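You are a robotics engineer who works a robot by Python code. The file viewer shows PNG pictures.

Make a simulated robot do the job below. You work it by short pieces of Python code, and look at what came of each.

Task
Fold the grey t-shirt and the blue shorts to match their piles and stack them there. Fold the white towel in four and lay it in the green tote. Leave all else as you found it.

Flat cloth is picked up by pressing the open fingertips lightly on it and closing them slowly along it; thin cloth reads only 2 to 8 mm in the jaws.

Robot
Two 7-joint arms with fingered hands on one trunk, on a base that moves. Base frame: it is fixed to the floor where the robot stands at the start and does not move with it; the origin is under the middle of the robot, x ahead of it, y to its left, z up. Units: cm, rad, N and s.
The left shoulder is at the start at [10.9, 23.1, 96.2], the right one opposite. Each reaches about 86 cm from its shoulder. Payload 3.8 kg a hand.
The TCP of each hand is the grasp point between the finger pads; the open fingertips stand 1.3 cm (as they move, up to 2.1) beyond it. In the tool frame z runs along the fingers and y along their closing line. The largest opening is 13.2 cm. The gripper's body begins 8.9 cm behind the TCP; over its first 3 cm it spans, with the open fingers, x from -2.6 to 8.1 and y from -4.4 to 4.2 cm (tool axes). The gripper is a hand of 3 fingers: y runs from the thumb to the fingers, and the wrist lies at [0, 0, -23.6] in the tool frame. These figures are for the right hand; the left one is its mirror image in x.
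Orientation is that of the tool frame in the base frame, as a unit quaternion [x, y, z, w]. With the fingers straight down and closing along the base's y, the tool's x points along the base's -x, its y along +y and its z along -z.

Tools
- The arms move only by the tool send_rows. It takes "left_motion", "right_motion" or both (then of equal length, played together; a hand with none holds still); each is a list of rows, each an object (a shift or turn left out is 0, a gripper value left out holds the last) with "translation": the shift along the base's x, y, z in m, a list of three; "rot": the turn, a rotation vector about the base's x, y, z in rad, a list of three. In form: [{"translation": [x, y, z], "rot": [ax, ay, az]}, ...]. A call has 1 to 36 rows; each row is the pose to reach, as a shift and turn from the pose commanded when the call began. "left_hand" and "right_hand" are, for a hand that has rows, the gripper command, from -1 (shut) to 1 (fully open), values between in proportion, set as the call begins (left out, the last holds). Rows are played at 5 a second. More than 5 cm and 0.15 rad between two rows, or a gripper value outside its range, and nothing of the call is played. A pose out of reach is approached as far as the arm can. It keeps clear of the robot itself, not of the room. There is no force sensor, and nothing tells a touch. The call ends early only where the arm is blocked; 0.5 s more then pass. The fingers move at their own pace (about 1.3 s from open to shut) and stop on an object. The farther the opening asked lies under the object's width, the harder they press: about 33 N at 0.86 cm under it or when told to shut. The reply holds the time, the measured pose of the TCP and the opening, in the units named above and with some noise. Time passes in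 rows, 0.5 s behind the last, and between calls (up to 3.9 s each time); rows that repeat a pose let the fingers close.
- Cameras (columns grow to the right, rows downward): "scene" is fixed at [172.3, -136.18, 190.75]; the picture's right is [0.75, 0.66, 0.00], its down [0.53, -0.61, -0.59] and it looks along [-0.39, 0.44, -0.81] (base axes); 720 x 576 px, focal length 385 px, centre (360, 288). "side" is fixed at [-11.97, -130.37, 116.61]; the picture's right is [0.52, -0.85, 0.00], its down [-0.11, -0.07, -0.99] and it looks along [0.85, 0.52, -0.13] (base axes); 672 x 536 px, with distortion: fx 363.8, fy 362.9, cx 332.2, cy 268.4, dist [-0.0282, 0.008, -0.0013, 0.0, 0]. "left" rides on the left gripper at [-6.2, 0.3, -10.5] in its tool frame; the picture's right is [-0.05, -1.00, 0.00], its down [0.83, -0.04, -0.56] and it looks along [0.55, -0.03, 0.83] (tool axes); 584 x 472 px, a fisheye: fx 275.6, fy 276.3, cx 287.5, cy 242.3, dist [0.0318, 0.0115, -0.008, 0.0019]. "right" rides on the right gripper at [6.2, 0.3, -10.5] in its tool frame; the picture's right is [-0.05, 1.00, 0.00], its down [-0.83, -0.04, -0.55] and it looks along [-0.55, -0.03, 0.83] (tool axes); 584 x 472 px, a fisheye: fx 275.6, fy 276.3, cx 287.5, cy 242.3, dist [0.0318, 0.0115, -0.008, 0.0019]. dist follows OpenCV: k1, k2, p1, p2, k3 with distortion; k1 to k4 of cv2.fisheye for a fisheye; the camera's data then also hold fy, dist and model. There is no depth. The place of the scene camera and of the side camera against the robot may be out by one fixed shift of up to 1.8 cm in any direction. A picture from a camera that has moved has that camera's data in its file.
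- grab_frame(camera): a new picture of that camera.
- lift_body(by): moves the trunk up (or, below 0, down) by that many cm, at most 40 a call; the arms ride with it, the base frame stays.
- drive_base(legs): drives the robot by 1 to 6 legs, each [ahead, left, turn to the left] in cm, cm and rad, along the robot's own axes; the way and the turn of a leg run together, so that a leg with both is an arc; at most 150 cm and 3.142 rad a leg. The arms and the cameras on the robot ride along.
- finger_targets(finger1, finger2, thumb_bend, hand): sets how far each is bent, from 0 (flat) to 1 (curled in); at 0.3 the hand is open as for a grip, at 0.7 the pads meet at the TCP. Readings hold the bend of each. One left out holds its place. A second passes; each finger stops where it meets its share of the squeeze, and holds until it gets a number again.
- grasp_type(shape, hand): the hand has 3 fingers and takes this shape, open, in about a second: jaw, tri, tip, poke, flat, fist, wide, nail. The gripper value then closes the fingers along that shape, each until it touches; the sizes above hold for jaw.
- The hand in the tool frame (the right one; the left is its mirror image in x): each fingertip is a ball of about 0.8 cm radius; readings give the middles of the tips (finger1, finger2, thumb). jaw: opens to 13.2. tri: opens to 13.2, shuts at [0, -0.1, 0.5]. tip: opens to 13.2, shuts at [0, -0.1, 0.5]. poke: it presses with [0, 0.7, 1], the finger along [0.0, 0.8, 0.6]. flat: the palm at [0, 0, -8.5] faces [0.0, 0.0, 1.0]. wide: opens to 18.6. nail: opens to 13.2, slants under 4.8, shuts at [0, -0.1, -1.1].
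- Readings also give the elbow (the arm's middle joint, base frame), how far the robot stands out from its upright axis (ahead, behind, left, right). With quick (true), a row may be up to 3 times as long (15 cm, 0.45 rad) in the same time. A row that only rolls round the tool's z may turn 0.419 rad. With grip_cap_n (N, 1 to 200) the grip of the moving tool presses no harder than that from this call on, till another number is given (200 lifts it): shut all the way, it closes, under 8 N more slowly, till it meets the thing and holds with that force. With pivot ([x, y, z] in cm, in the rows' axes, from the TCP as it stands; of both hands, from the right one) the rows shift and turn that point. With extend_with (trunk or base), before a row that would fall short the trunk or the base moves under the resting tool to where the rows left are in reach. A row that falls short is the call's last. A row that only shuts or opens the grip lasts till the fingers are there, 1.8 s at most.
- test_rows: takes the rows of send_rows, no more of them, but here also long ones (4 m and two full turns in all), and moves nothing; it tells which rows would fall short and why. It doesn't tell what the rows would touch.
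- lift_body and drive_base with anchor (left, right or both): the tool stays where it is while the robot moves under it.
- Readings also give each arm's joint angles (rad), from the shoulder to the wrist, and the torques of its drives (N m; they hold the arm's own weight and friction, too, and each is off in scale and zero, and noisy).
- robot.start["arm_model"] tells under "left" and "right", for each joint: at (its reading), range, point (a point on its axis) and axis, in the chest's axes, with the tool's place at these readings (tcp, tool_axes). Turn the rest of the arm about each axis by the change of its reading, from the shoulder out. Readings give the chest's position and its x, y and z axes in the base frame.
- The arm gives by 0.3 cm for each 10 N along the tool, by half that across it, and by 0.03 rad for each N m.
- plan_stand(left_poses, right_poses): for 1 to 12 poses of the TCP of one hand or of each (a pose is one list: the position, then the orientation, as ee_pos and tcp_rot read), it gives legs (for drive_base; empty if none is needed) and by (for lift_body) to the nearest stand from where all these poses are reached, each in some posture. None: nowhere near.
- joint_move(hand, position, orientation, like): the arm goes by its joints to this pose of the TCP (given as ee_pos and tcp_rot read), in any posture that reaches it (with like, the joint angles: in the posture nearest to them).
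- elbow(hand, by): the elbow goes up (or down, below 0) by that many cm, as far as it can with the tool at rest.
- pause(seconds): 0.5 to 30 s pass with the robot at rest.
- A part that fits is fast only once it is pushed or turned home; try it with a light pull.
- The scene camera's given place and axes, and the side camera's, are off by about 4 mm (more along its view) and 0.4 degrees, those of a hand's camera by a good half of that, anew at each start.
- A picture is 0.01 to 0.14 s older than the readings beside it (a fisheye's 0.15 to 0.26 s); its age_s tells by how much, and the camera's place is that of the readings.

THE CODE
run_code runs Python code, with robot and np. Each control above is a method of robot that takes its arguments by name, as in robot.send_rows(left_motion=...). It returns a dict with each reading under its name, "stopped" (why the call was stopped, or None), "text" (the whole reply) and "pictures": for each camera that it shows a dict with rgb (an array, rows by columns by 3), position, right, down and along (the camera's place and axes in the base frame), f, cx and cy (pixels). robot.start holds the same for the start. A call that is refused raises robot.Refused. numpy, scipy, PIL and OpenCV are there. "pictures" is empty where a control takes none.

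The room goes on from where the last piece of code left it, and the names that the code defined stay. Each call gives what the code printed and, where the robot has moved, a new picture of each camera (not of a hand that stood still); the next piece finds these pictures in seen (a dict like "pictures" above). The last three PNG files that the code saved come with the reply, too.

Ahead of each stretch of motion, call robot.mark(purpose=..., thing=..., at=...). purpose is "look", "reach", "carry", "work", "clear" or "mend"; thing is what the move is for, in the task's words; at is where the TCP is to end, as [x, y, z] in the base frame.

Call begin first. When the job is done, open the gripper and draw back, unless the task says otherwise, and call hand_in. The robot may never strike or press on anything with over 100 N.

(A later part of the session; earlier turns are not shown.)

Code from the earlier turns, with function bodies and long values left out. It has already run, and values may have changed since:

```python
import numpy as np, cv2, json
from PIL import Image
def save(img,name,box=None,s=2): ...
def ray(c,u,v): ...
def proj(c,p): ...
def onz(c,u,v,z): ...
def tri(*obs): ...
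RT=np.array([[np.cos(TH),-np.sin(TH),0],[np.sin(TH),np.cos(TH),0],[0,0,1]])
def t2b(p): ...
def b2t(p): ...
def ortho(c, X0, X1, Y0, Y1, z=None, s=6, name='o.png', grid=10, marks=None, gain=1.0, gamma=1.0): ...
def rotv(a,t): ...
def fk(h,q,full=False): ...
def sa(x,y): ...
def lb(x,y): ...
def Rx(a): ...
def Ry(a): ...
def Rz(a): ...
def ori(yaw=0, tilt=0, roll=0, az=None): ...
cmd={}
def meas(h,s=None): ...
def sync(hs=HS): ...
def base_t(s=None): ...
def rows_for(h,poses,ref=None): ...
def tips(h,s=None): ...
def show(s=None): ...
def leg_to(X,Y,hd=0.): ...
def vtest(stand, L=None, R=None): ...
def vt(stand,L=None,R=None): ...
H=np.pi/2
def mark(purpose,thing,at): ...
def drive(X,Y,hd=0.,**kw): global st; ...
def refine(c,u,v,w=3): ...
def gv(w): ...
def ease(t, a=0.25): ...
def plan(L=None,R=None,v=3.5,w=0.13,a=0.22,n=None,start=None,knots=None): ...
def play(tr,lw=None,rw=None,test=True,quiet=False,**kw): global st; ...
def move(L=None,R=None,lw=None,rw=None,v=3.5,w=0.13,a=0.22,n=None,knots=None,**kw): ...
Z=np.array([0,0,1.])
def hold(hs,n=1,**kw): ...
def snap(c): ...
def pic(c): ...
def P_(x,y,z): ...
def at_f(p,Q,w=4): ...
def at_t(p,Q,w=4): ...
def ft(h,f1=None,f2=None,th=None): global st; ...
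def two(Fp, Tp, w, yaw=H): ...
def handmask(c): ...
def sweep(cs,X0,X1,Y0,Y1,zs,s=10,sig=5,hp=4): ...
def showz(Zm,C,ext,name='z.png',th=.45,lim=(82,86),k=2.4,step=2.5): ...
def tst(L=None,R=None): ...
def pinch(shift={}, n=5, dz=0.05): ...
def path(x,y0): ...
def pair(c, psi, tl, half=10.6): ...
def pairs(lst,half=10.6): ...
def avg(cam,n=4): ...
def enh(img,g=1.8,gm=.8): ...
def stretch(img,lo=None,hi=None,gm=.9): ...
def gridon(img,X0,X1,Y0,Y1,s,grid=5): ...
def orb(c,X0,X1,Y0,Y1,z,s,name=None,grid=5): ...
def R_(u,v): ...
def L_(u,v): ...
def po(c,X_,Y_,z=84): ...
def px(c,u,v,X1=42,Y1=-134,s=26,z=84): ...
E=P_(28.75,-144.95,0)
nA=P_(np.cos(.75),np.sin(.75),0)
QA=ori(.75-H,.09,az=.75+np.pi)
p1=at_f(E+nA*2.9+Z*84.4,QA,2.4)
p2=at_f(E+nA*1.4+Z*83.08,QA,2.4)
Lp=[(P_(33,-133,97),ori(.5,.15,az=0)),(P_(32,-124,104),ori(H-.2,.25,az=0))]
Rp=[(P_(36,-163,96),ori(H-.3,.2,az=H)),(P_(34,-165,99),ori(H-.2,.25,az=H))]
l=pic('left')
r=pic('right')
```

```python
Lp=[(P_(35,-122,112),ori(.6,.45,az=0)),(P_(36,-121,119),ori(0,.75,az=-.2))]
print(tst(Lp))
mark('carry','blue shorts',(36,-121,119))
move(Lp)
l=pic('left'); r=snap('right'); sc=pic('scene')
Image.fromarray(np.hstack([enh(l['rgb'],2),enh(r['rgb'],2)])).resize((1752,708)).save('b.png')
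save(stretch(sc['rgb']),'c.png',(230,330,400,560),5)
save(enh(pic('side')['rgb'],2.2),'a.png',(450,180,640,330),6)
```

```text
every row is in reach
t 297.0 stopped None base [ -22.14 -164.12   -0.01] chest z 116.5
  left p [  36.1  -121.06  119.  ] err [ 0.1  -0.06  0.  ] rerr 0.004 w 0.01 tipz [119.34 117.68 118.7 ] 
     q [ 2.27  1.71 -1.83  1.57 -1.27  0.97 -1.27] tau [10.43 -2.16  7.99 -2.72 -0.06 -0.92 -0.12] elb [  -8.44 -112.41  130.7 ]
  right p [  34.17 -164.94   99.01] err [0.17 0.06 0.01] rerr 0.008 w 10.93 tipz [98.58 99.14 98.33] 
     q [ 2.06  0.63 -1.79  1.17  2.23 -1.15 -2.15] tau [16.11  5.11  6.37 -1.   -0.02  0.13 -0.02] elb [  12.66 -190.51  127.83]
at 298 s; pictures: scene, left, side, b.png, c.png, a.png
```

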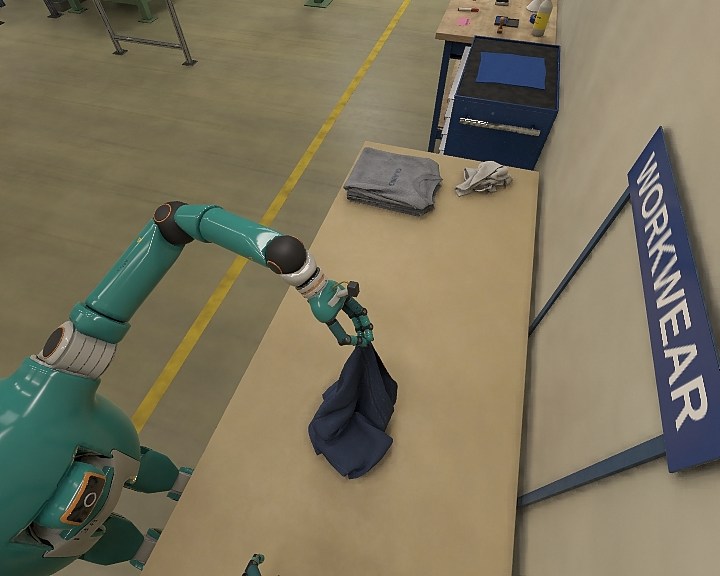

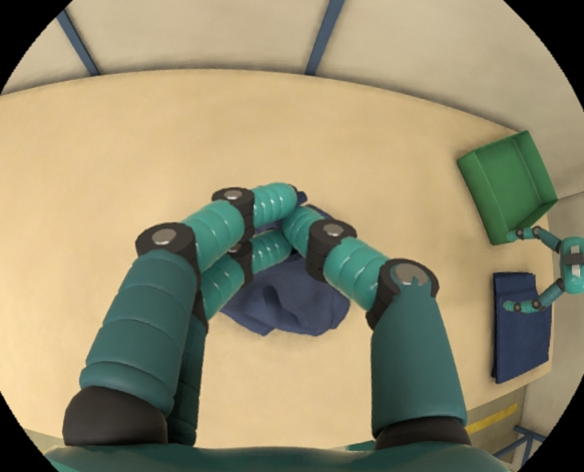

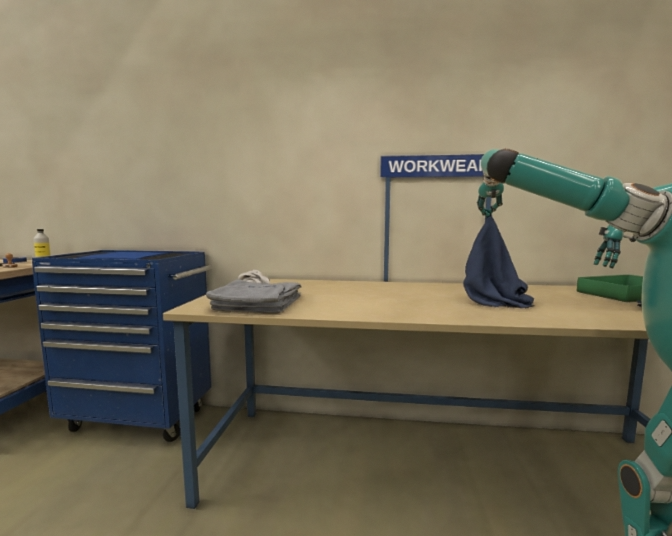

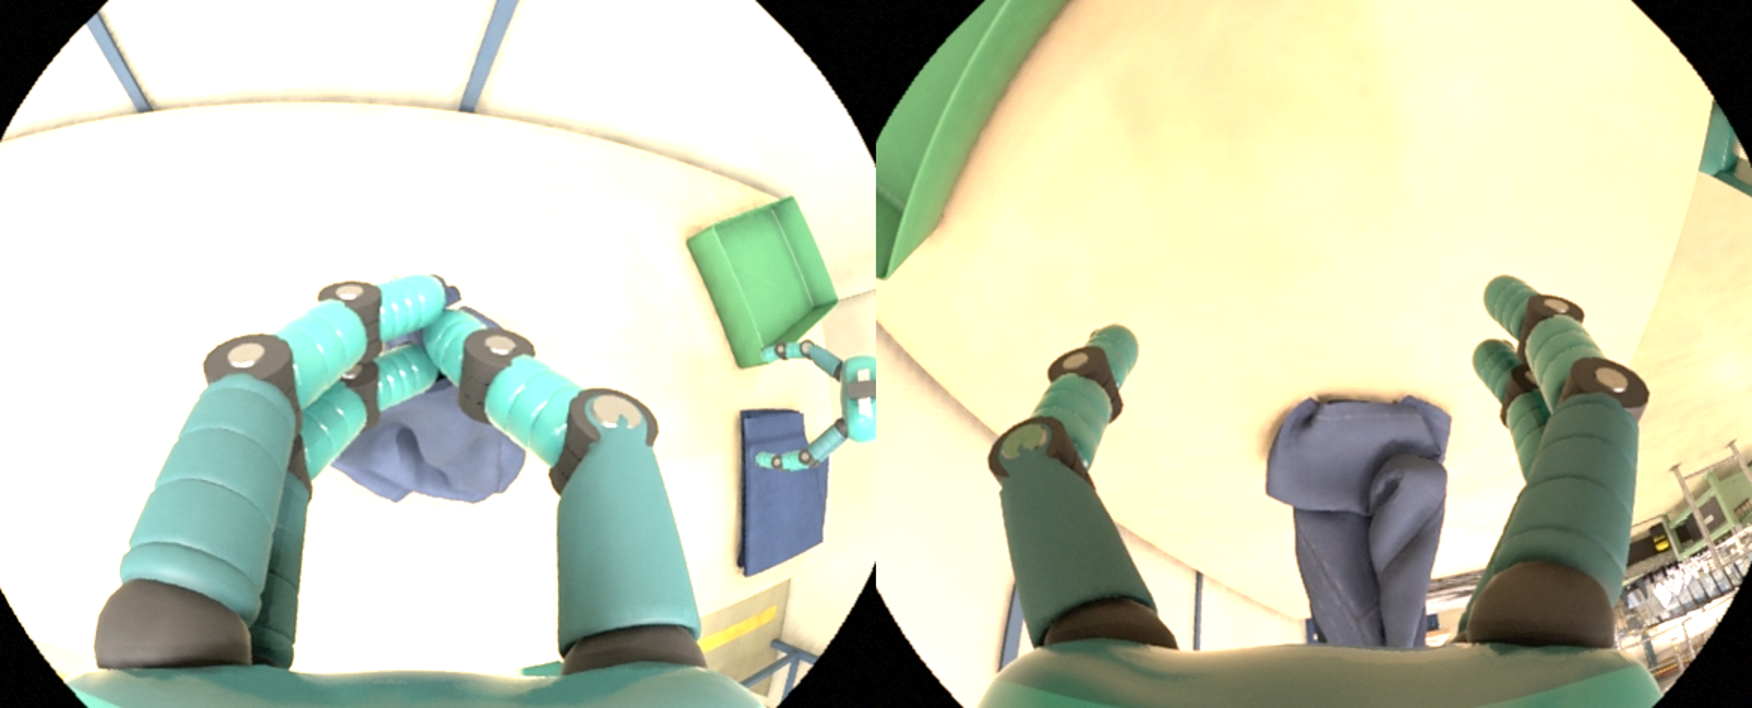

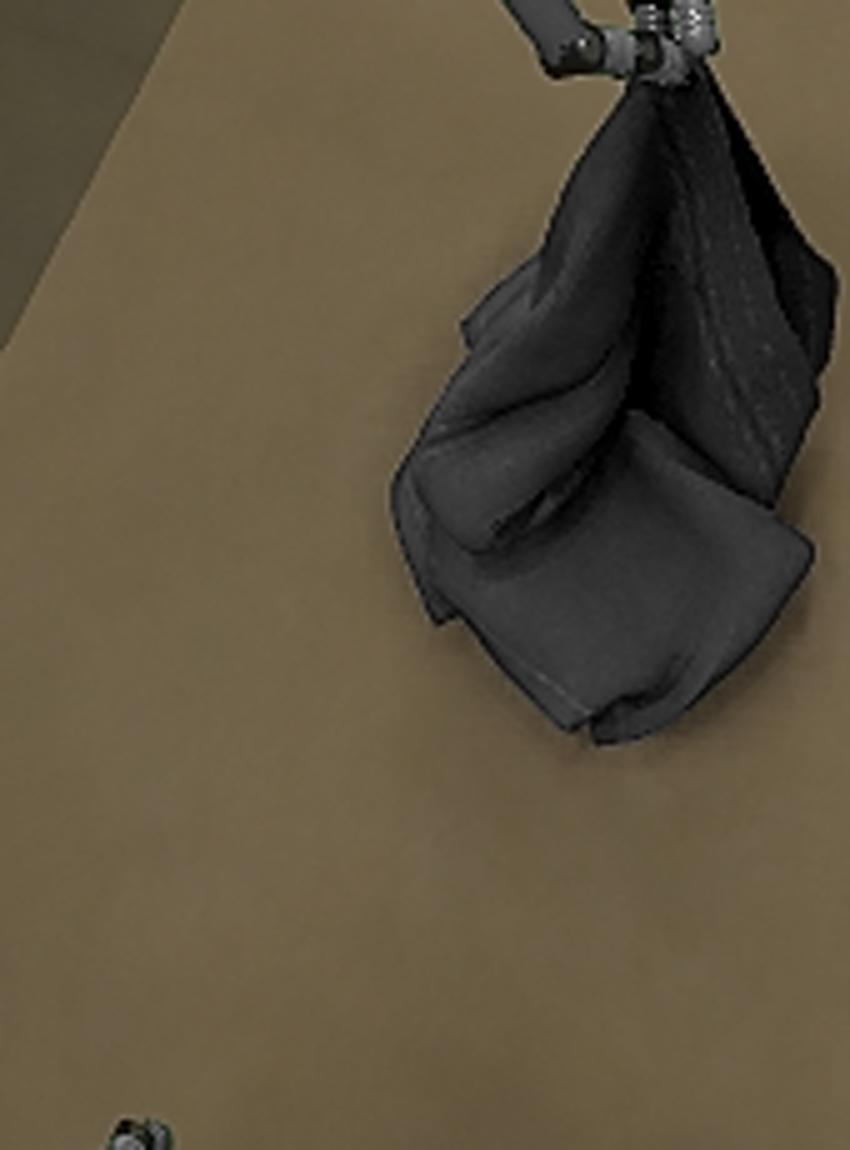

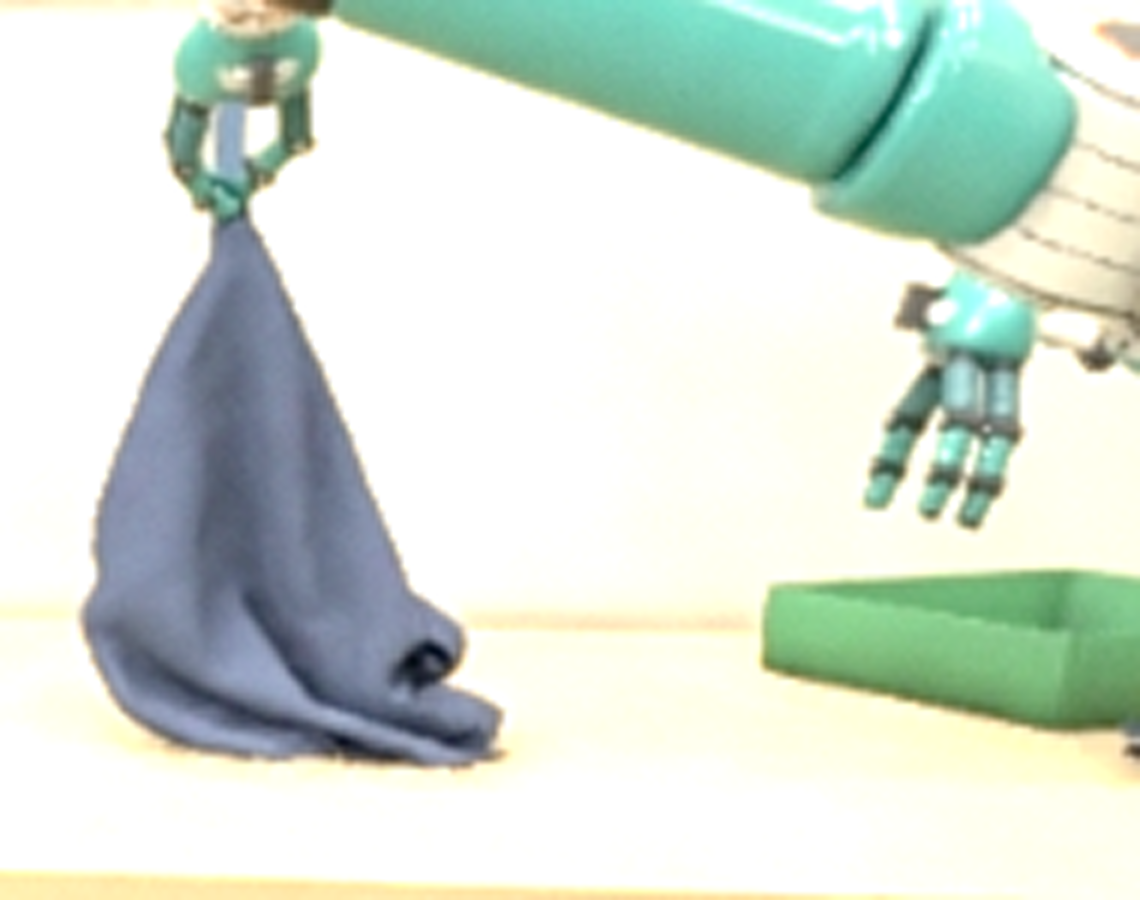

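```python
Lp=[(P_(33,-121,130),ori(0,1.0,az=-.2)),(P_(29,-121,143),ori(0,1.3,az=-.25))]
Rp=[(P_(29,-150,104),ori(H-.3,.6,az=1.2)),(P_(25,-145,107),ori(H-.5,1.05,az=1.05))]
print(vt((-24,-138,0),Lp,Rp))
```

```text
every row is in reach
at 298 s; pictures: scene, side
```

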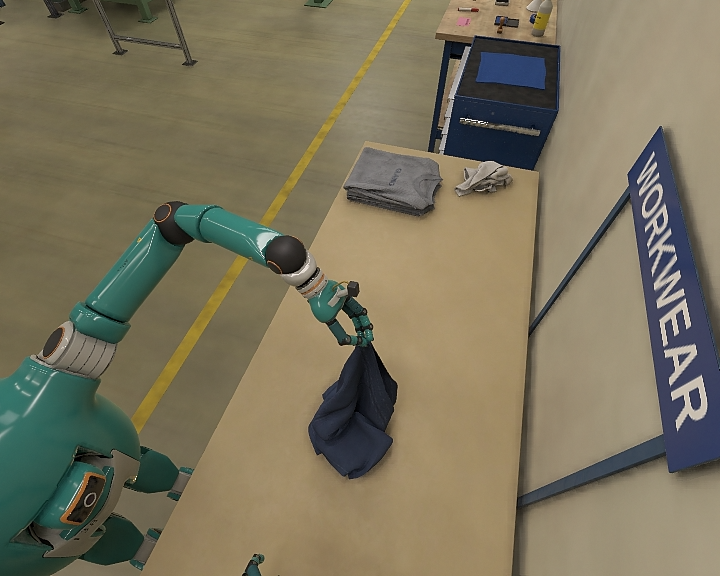

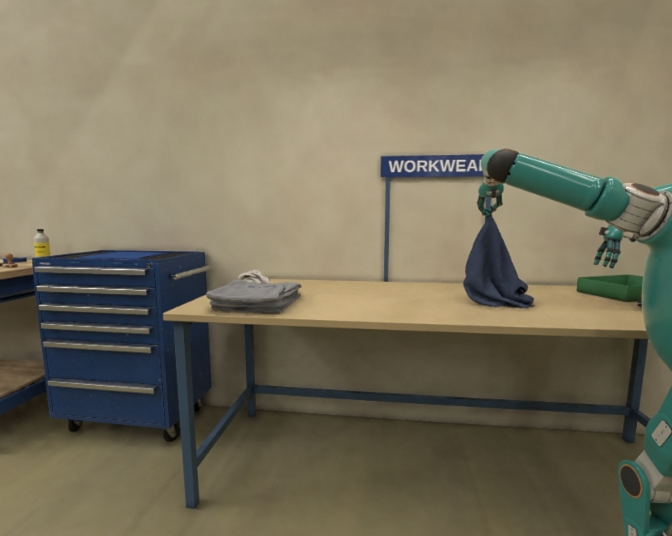

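```python
mark('carry','blue shorts',(29,-121,143))
drive(-24,-138,0,anchor='both')
Rp=[(P_(30,-157,102),ori(H-.3,.6,az=1.2)),(P_(25,-149,105),ori(H-.5,1.0,az=1.05))]
move(Lp,Rp)
l=pic('left'); r=pic('right'); sc=pic('scene')
save(stretch(r['rgb']),'b.png',None,2)
save(stretch(sc['rgb']),'c.png',(250,260,440,500),5)
save(enh(pic('side')['rgb'],2.2),'a.png',(400,130,600,330),5)
```

```text
t 303.5 stopped None base [ -24.7  -137.57    0.01] chest z 116.56
  left p [  35.87 -120.5   119.06] err [0. 0. 0.] rerr 0.000 w 0.01 tipz [119.39 117.74 118.76] 
     q [ 2.39  1.22 -1.84  1.75 -1.54  0.95 -0.49] tau [14.53  1.13  6.86 -3.9  -0.69 -0.56 -0.13] elb [ -0.61 -96.16 136.92]
  right p [  34.25 -164.44   99.14] err [0. 0. 0.] rerr 0.000 w 10.93 tipz [98.7  99.26 98.46] 
     q [ 1.93  1.1  -1.8   1.18  2.22 -1.29 -2.61] tau [14.83  3.66  6.37 -0.98  0.03  0.07 -0.03] elb [   5.79 -178.76  126.59]
t 306.3 stopped None base [ -24.71 -137.56    0.01] chest z 116.6
  left p [  29.18 -120.76  142.9 ] err [ 0.18  0.24 -0.1 ] rerr 0.011 w 0.01 tipz [143.8  141.48 142.87] 
     q [ 2.62  1.44 -1.61  1.9  -1.78  0.97 -0.33] tau [10.5  -1.81  6.42 -4.58 -1.12 -0.67 -0.04] elb [ -8.15 -91.69 138.81]
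  right p [  25.   -148.74  104.89] err [ 0.    0.26 -0.11] rerr 0.005 w 10.93 tipz [103.52 105.59 104.77] 
     q [ 1.95  1.5  -1.83  2.13  2.09 -0.22 -1.98] tau [ 9.36  1.51  7.76  0.4   0.1   0.66 -0.07] elb [  -3.42 -187.08  128.09]
at 308 s; pictures: scene, right, left, side, b.png, c.png, a.png
```

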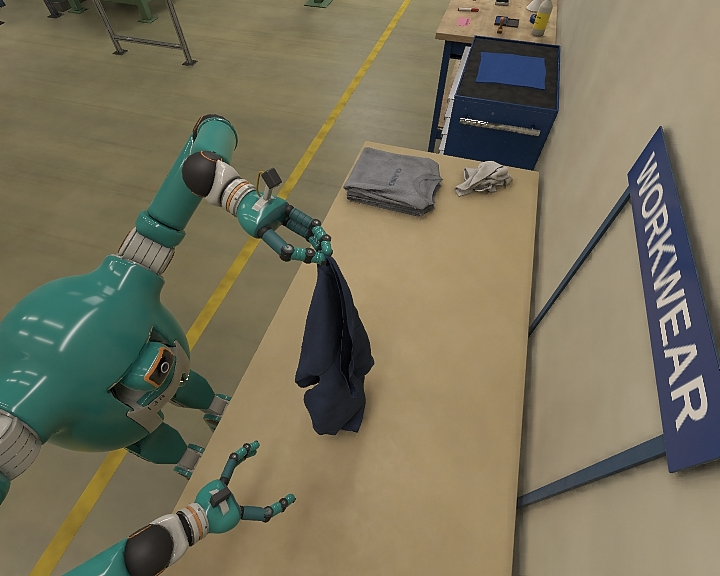

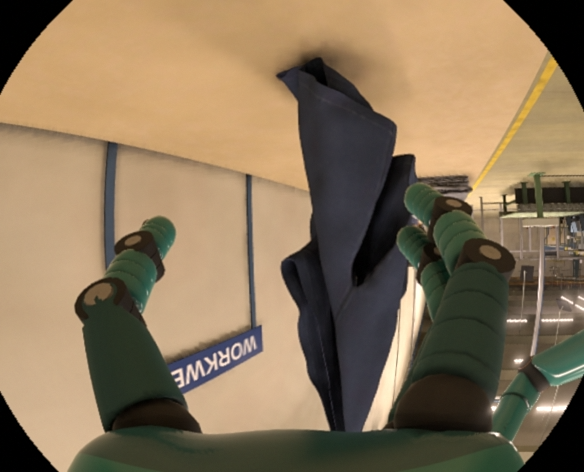

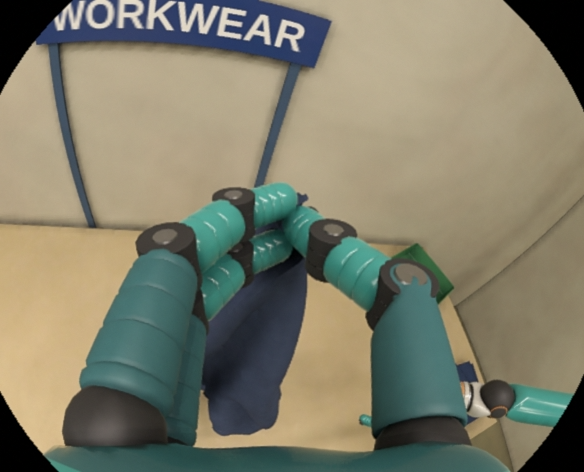

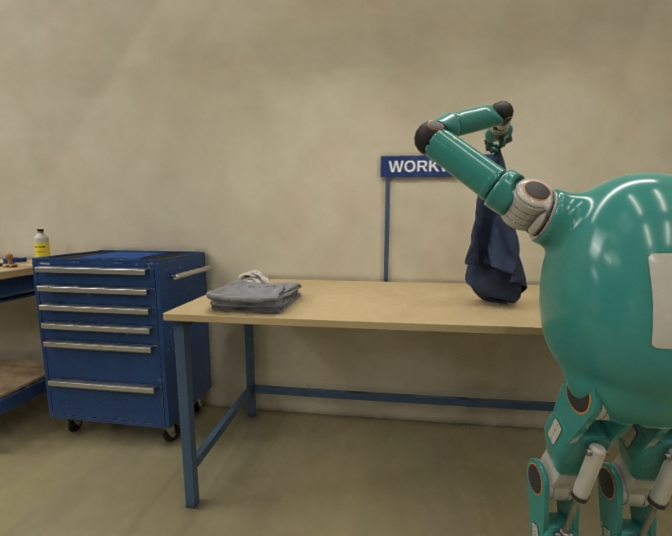

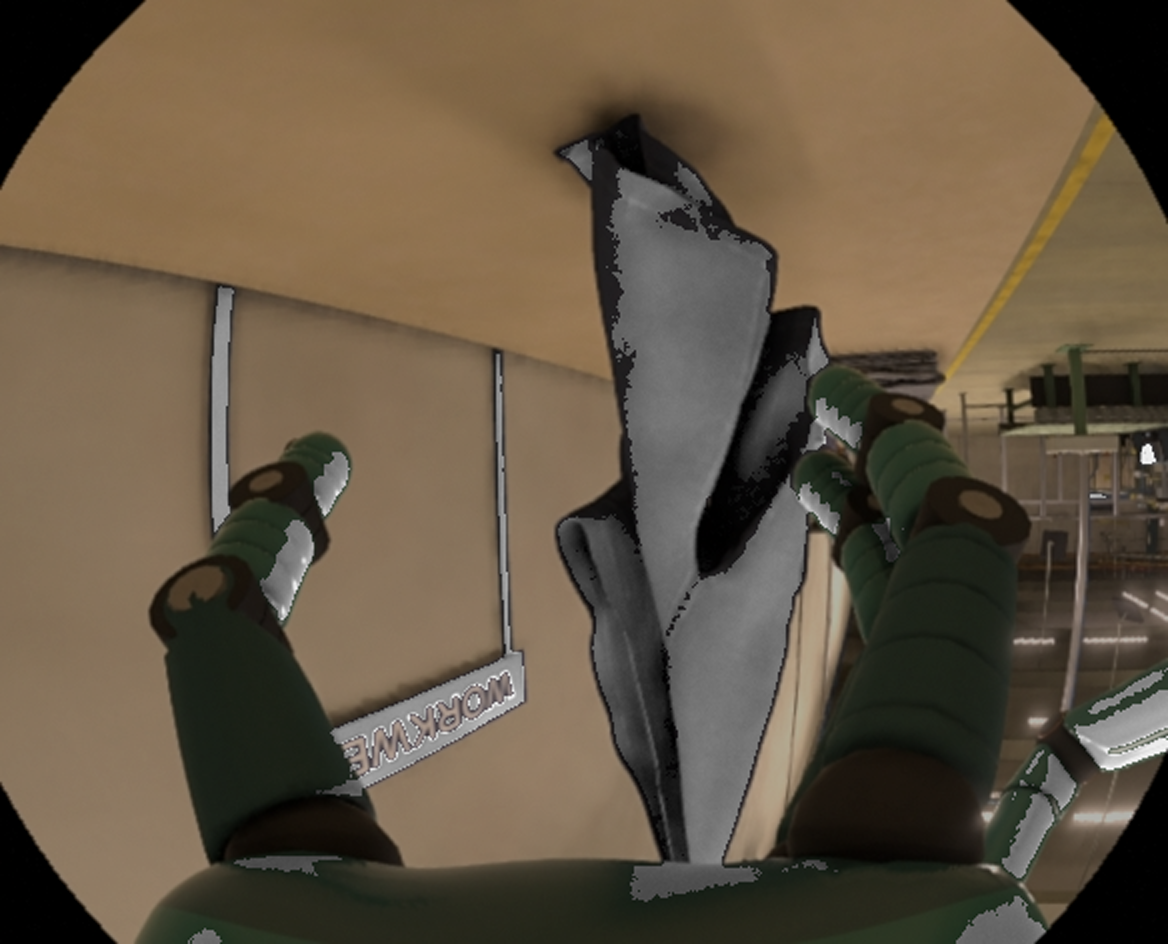

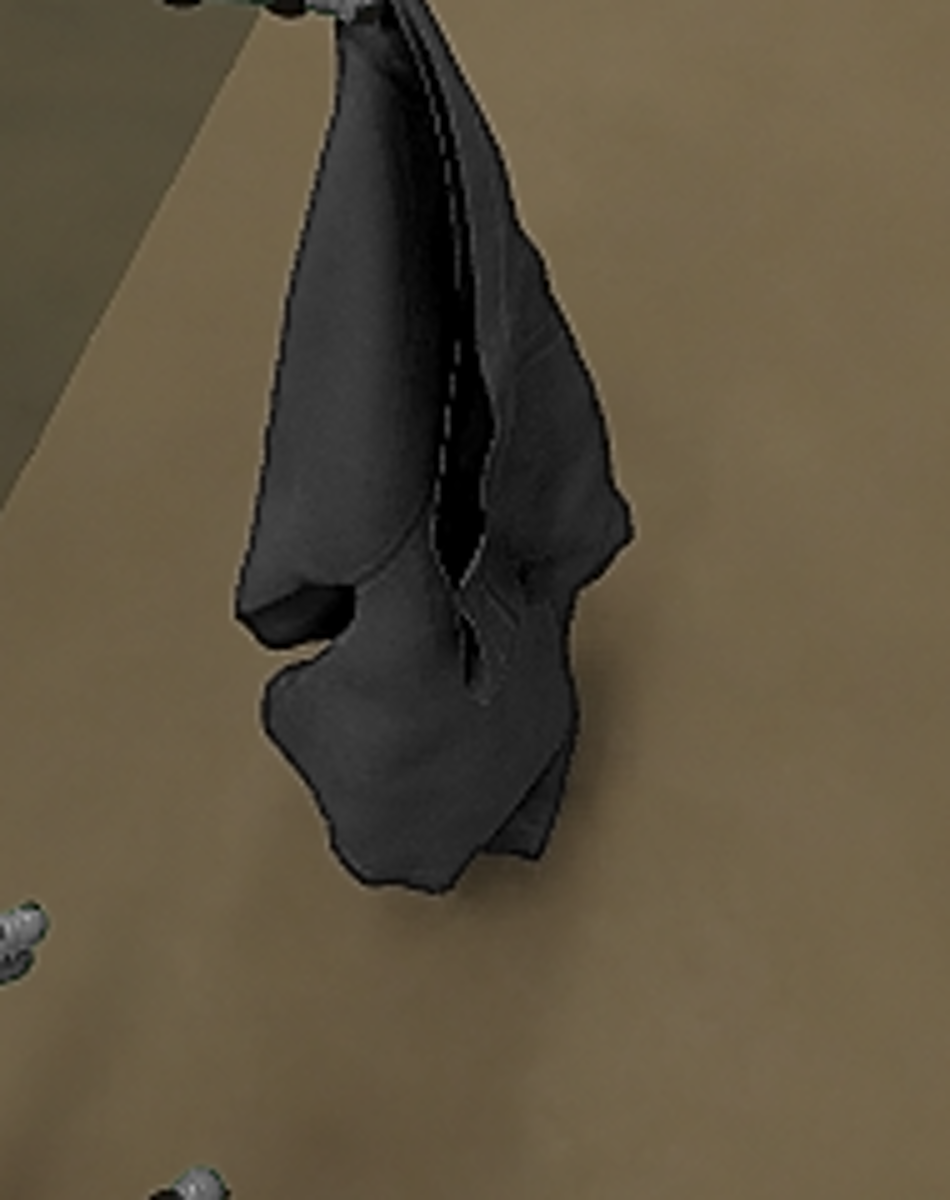

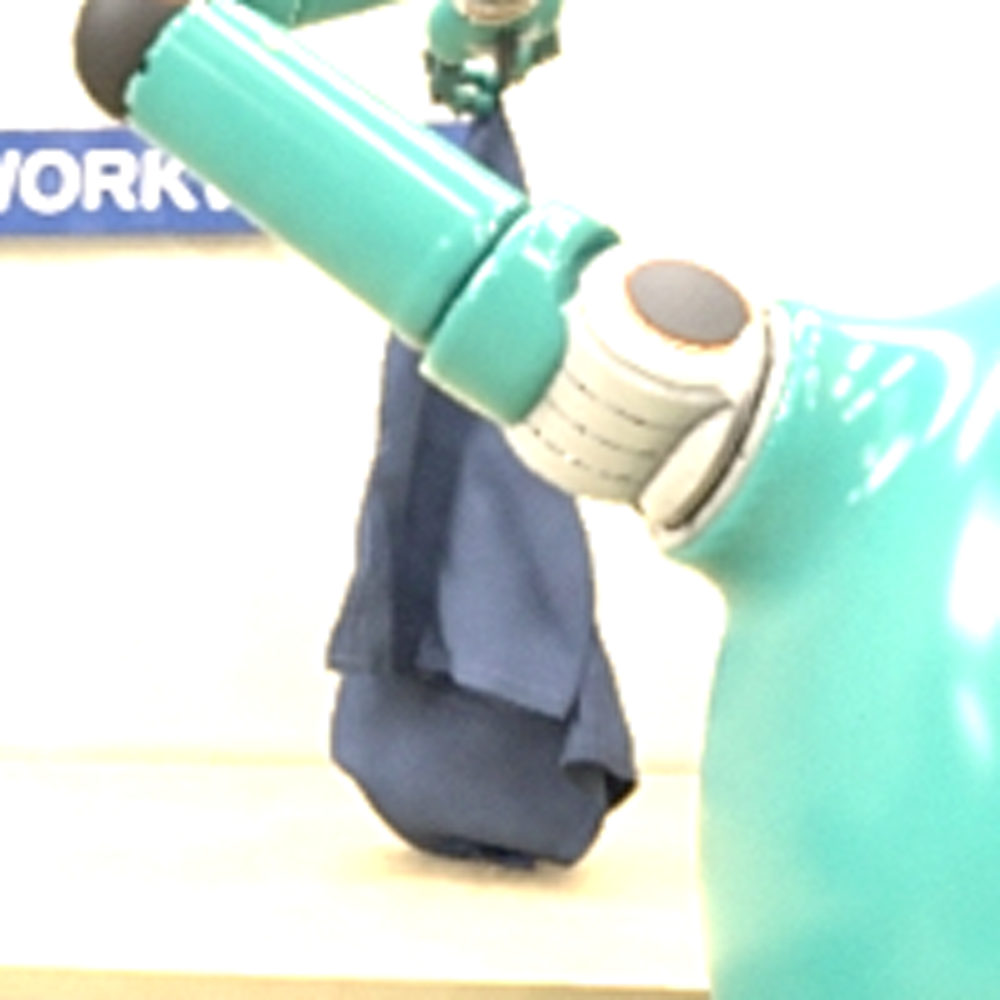

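```python
r=avg('right',10); sc=avg('scene',12); r_s3,sc_s3=r,sc
def st2(img,lo,hi,gm=.8):
    return (np.clip((img.astype(float)-lo)/(hi-lo),0,1)**gm*255).astype(np.uint8)
save(st2(r['rgb'][40:440,250:440][::-1,::-1],10,75),'a.png',None,3.3)
save(st2(sc['rgb'],10,60),'b.png',(285,300,385,445),8)
save(st2(r['rgb'][225:345,265:385][::-1,::-1],10,75),'c.png',None,9)
print(b2t(r['position']))
```

```text
[  18.7  -159.25  105.33]
at 311 s; pictures: a.png, b.png, c.png
```

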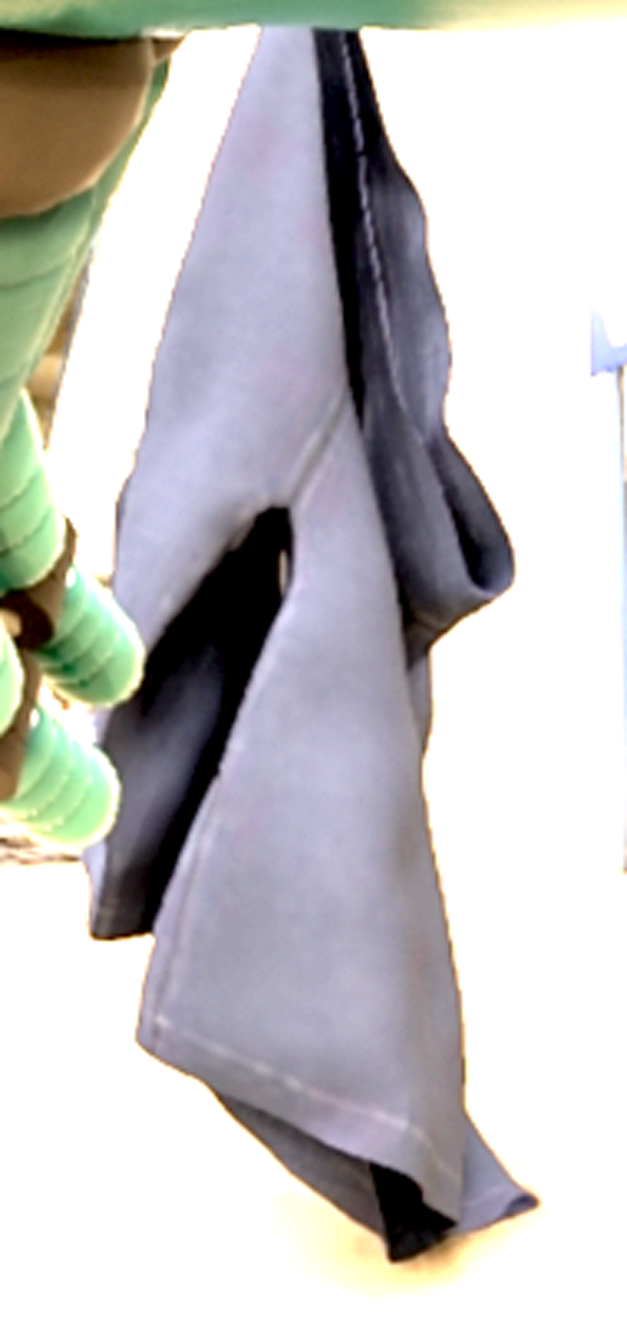

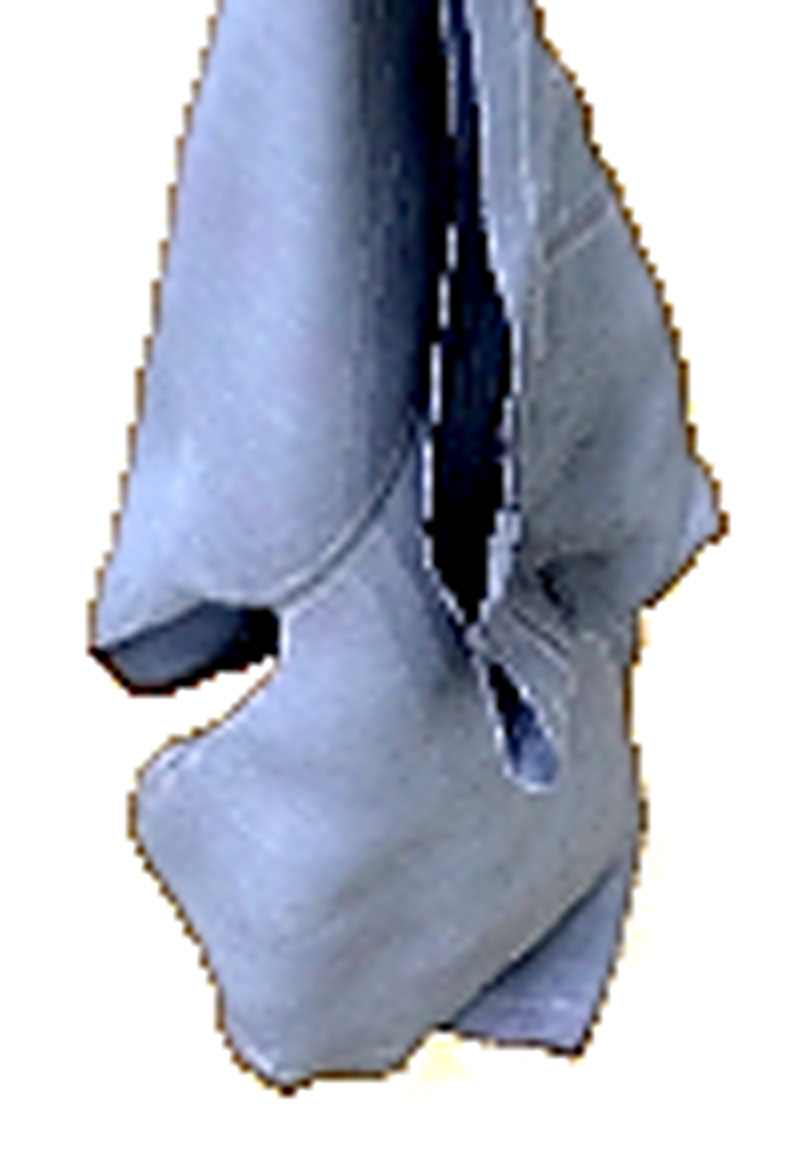

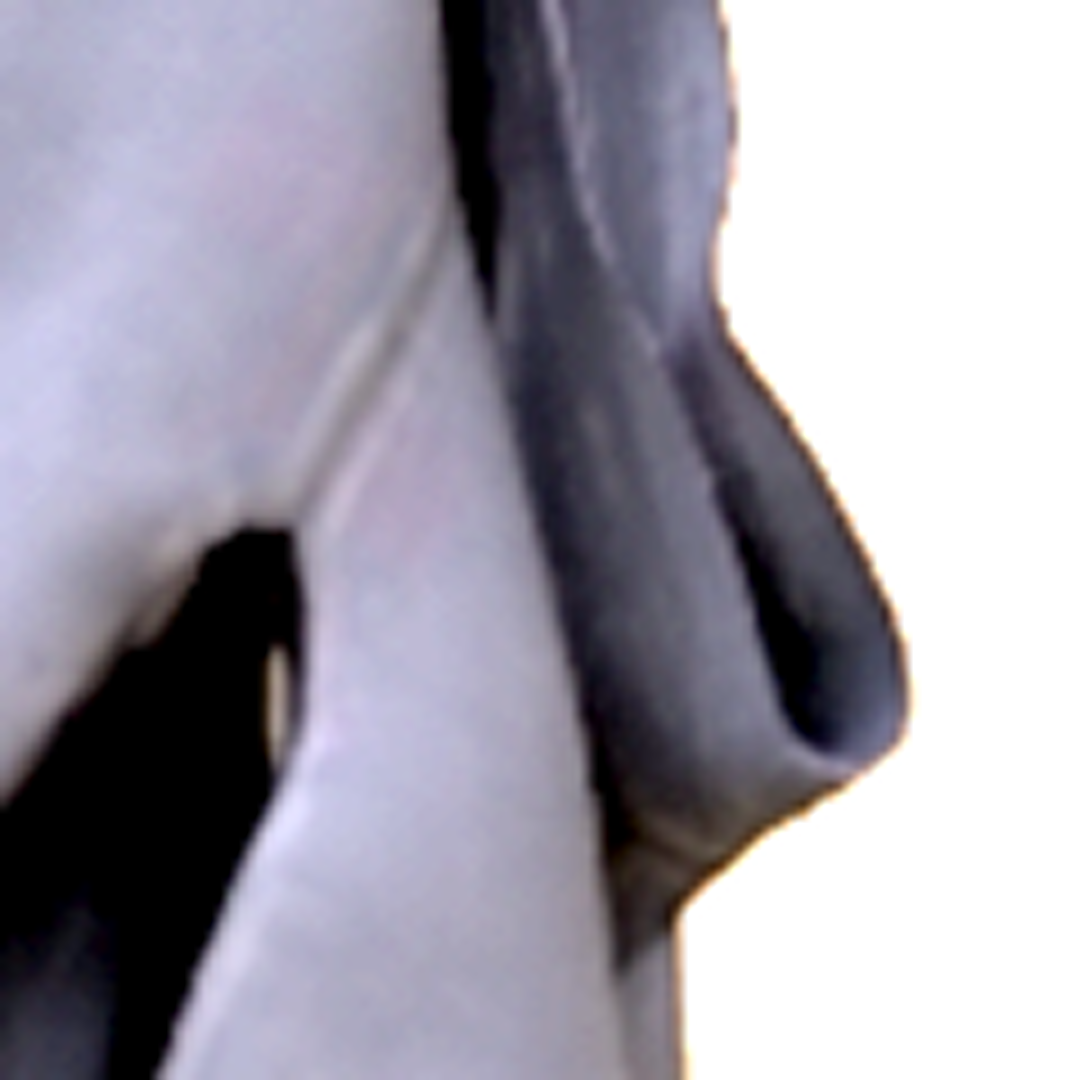

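```python
def Rf(u,v): return (r_s3,384.5-u/9,344.5-v/9)
def Sf(u,v): return (sc_s3,284.5+u/8,299.5+v/8)
pts={}
for nm,a,b in [('loop bottom',Rf(860,765),Sf(535,790)),('cross',Rf(665,345),Sf(472,640)),('crotch',Rf(295,525),Sf(280,610)),('far side of loop',Rf(908,690),Sf(560,760))]:
    p,e=tri(a,b); pts[nm]=b2t(p); print(nm,b2t(p),np.round(e,2))
A_=meas('left')[0]; print(A_,{k:np.linalg.norm(v-A_) for k,v in pts.items()})
# centre seam on the far panel: nearest point of its ray to the band line
for nm,s_ in (('seam top',Sf(505,295)),('band base at loop',Sf(590,640))):
    o,d=ray(*s_); o=b2t(o); d=d@RT
    print(nm,[ (o+d*(z-o[2])/d[2]).round(1) for z in (126,123,120,110,107,104)])
for u,v in ((680,912),(620,970),(640,830)):
    o,d=ray(*Rf(u,v)); o=b2t(o); d=d@RT; print([(o+d*(y-o[1])/d[1]).round(1) for y in (-127,-124,-121)])
```

```text
loop bottom [  36.13 -130.16  107.94] [0.07 0.07]
cross [  34.02 -128.83  113.9 ] [0.13 0.13]
crotch [  28.47 -128.63  111.15] [0.08 0.08]
far side of loop [  36.91 -129.72  109.11] [0.21 0.21]
[  29.18 -120.76  142.9 ] {'loop bottom': np.float64(36.86959054502891), 'cross': np.float64(30.486893521144932), 'crotch': np.float64(32.71724984490741), 'far side of loop': np.float64(35.80840765694269)}
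seam top [array([  34.1, -125.1,  126. ]), array([  33.5, -123.6,  123. ]), array([  32.9, -122. ,  120. ]), array([  30.9, -116.9,  110. ]), array([  30.3, -115.4,  107. ]), array([  29.7, -113.8,  104. ])]
band base at loop [array([  38.7, -132.7,  126. ]), array([  38.3, -131.6,  123. ]), array([  37.9, -130.4,  120. ]), array([  36.6, -126.4,  110. ]), array([  36.2, -125.2,  107. ]), array([  35.8, -124.1,  104. ])]
[array([  34.8, -127. ,  106.1]), array([  36.3, -124. ,  106.1]), array([  37.8, -121. ,  106.2])]
[array([  33.8, -127. ,  105.3]), array([  35.2, -124. ,  105.2]), array([  36.7, -121. ,  105.2])]
[array([  34.2, -127. ,  107.3]), array([  35.7, -124. ,  107.4]), array([  37.1, -121. ,  107.6])]
at 311 s; pictures: none, as the robot has not moved
```

```python
def frame(z,y):
    z=np.array(z,float); z/=np.linalg.norm(z); y=np.array(y,float); y-=z*(y@z); y/=np.linalg.norm(y); return np.stack([np.cross(y,z),y,z],1)
QB=frame((-.30,.85,-.40),(-.93,-.33,-.15))
print(QB, ori(H,1.1,az=H))
G=P_(35.3,-128.1,108.9)
Rp=[(G-QB[:,2]*7,QB)]
print(vt((-18,-137.5,0),[cmd['left']]*2,Rp+[(G,QB)]))
mark('reach','blue shorts',G)
drive(-18,-137.5,0,anchor='left')
move(R=Rp,rw=3.6)
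r=avg('right',6); sc=avg('scene',8); r_s4,sc_s4=r,sc
save(st2(r['rgb'][40:440,120:480][::-1,::-1],10,110),'a.png',None,3)
save(st2(sc['rgb'],10,80),'b.png',(285,320,405,465),7)
```

```text
[[ 0.26 -0.92 -0.3 ]
 [-0.33 -0.38  0.86]
 [-0.91 -0.13 -0.41]] [[-0.   -1.    0.  ]
 [-0.45  0.    0.89]
 [-0.89  0.   -0.45]]
every row is in reach
t 312.9 stopped None base [ -17.61 -137.71   -0.  ] chest z 116.59
  left p [  29.04 -120.89  142.98] err [0. 0. 0.] rerr 0.000 w 0.01 tipz [143.88 141.56 142.94] 
     q [ 2.7   1.54 -1.53  2.08 -1.72  1.12 -0.26] tau [ 8.23 -2.99  5.39 -5.37 -1.18 -0.67 -0.09] elb [ -4.06 -89.62 138.13]
  right p [  31.5  -149.19  104.98] err [0. 0. 0.] rerr 0.000 w 10.93 tipz [103.61 105.68 104.86] 
     q [ 1.95  1.5  -1.83  2.13  2.09 -0.22 -1.99] tau [10.07  1.89  7.39  0.83 -0.09  0.75  0.09] elb [   2.73 -187.31  127.89]
t 315.7 stopped None base [ -17.61 -137.71   -0.  ] chest z 116.58
  left p [  29.04 -120.91  142.98] err [ 0.   -0.02  0.  ] rerr 0.003 w 0.01 tipz [143.88 141.56 142.94] 
     q [ 2.7   1.54 -1.53  2.08 -1.72  1.12 -0.27] tau [ 7.56 -2.49  5.29 -5.32 -1.2  -0.75 -0.07] elb [ -4.06 -89.62 138.13]
  right p [  37.54 -134.17  111.79] err [ 0.11 -0.03  0.05] rerr 0.004 w 3.7 tipz [110.13 112.32 111.98] 
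     q [ 1.59  0.6  -0.83  0.9   2.35 -1.47 -2.98] tau [16.08  5.79  6.59  3.07  0.67  0.33 -0.08] elb [  18.49 -167.6   115.18]
at 316 s; pictures: scene, right, side, a.png, b.png
```

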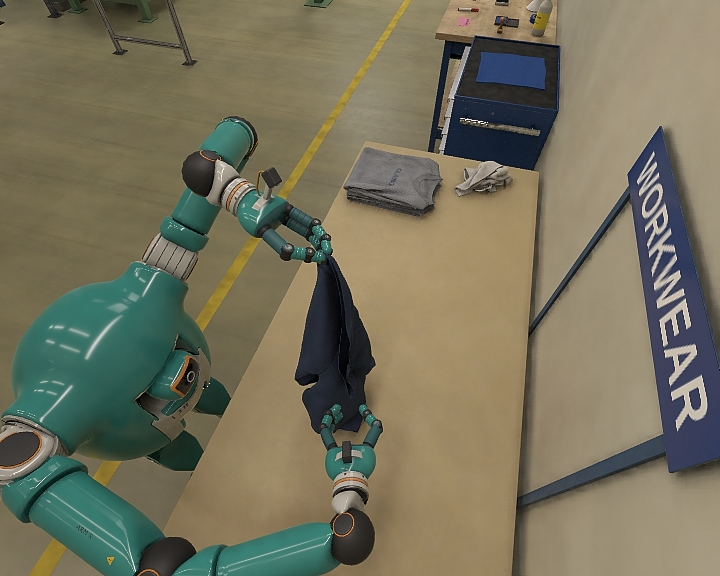

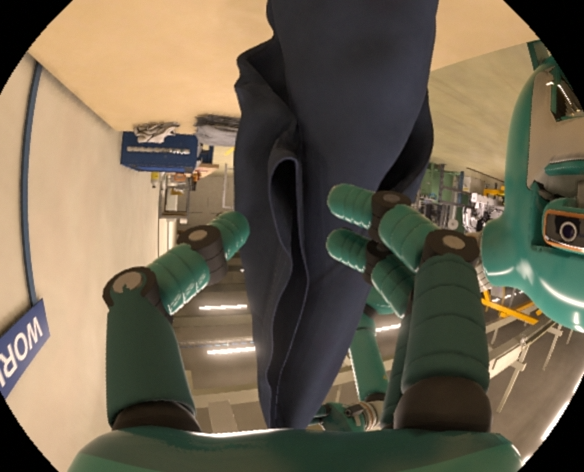

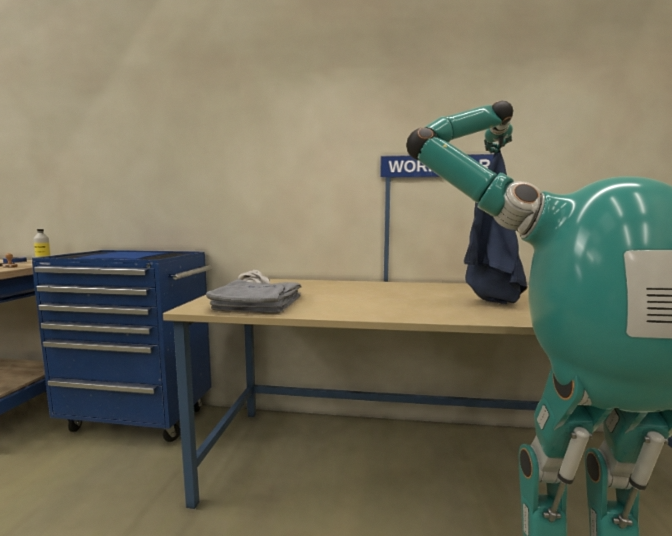

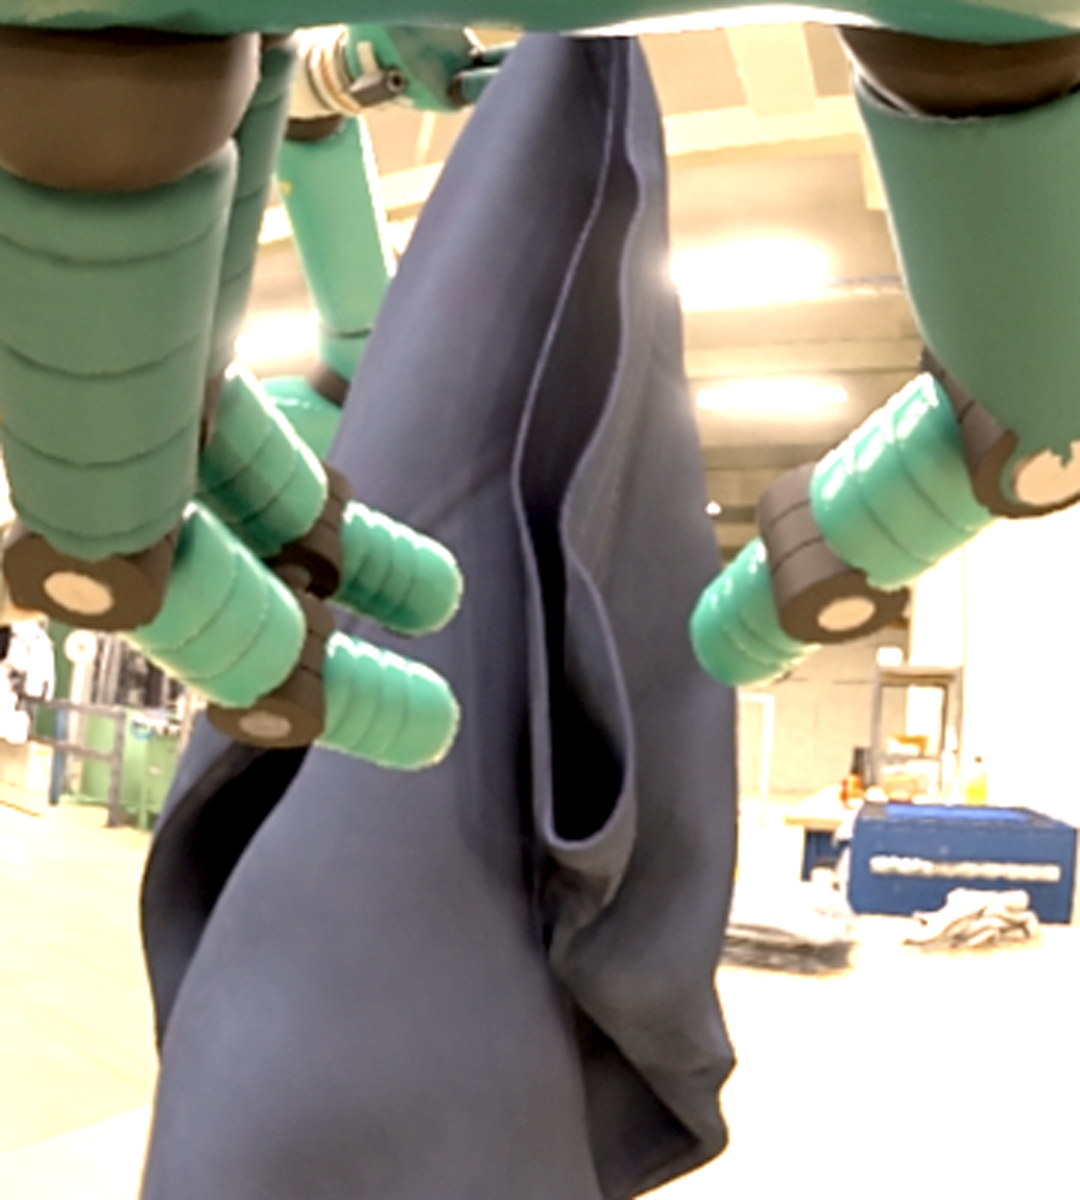

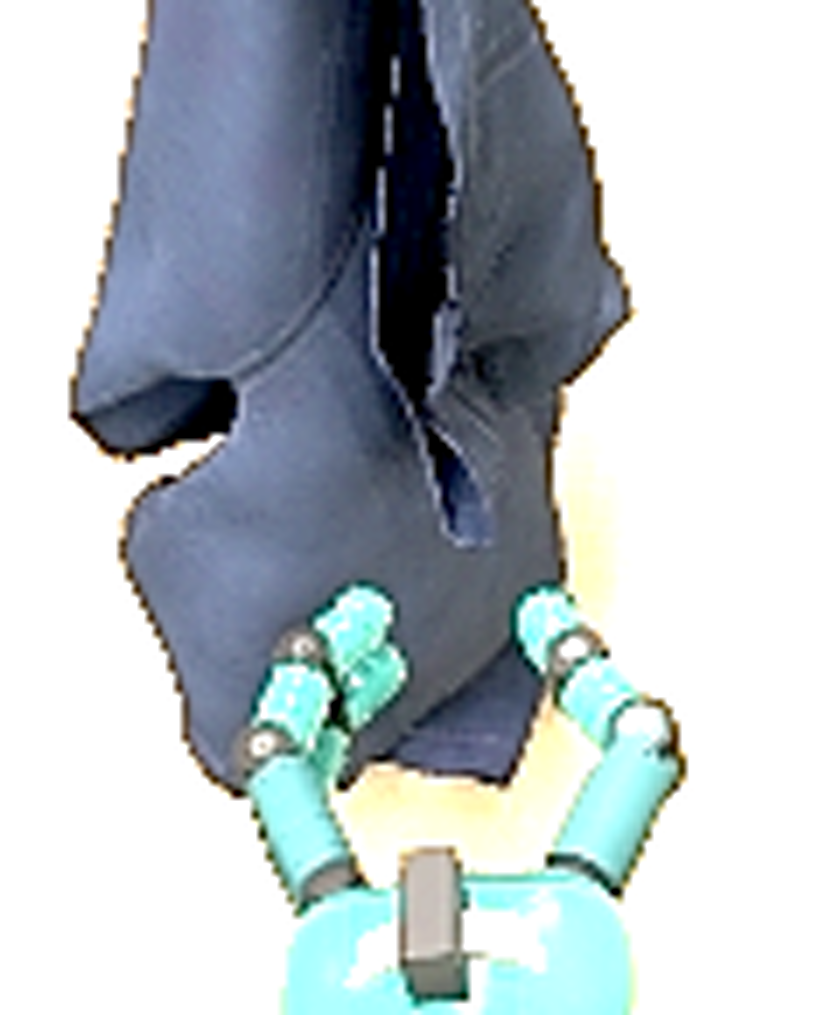

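```python
p,e=tri((r_s4,287.8,156.2),(sc_s4,284.5+468/7,319.5+545/7),Rf(860,765)); p=b2t(p); print(p,e)
pr,Qr=meas('right'); print('tool',(p-pr)@Qr)
G=p+QB[:,2]*1.5-QB[:,0]*1.5-QB[:,1]*.2; print(G)
move(R=[(G,QB)],v=2)
r=pic('right'); save(st2(r['rgb'][40:440,120:480][::-1,::-1],10,110),'a.png',None,2)
pinch({'right':(0,0,0)},n=4,dz=0)
r=pic('right'); save(st2(r['rgb'][40:440,120:480][::-1,::-1],10,110),'b.png',None,2)
```

```text
[  36.16 -130.    107.91] [0.07301090525499523, 0.031032380369398677, 0.060394142884750944]
tool [1.76 0.19 5.59]
[  35.49 -128.14  108.68]
t 317.8 stopped None base [ -17.62 -137.71   -0.  ] chest z 116.6
  left p [  29.06 -120.91  142.95] err [ 0.01 -0.02 -0.03] rerr 0.003 w 0.01 tipz [143.85 141.53 142.91] 
     q [ 2.7   1.54 -1.53  2.08 -1.72  1.11 -0.27] tau [ 8.25 -2.98  5.56 -5.2  -1.24 -0.69 -0.11] elb [ -4.06 -89.62 138.13]
  right p [  35.45 -128.03  108.7 ] err [-0.04  0.11  0.02] rerr 0.005 w 3.7 tipz [107.04 109.24 108.89] 
     q [ 1.53  0.49 -0.79  0.98  2.23 -1.36 -2.92] tau [16.71  5.51  6.18  4.24  0.59  0.42 -0.08] elb [  18.38 -164.9   112.41]
[0.0]
t 321.2 stopped None base [ -17.62 -137.71   -0.  ] chest z 116.6
  left p [  29.05 -120.9   142.95] err [ 0.01 -0.01 -0.03] rerr 0.003 w 0.01 tipz [143.85 141.53 142.91] 
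     q [ 2.7   1.54 -1.53  2.08 -1.72  1.11 -0.27] tau [ 8.47 -2.91  5.54 -5.12 -1.24 -0.68 -0.08] elb [ -4.06 -89.62 138.13]
  right p [  35.46 -128.01  108.74] err [-0.03  0.12  0.06] rerr 0.005 w 0.0 tipz [107.36 109.5  108.65] 
     q [ 1.53  0.49 -0.79  0.98  2.23 -1.36 -2.92] tau [16.93  5.48  6.73  3.29  0.64  0.25 -0.06] elb [  18.38 -164.9   112.41]
at 321 s; pictures: scene, right, side, a.png, b.png
```

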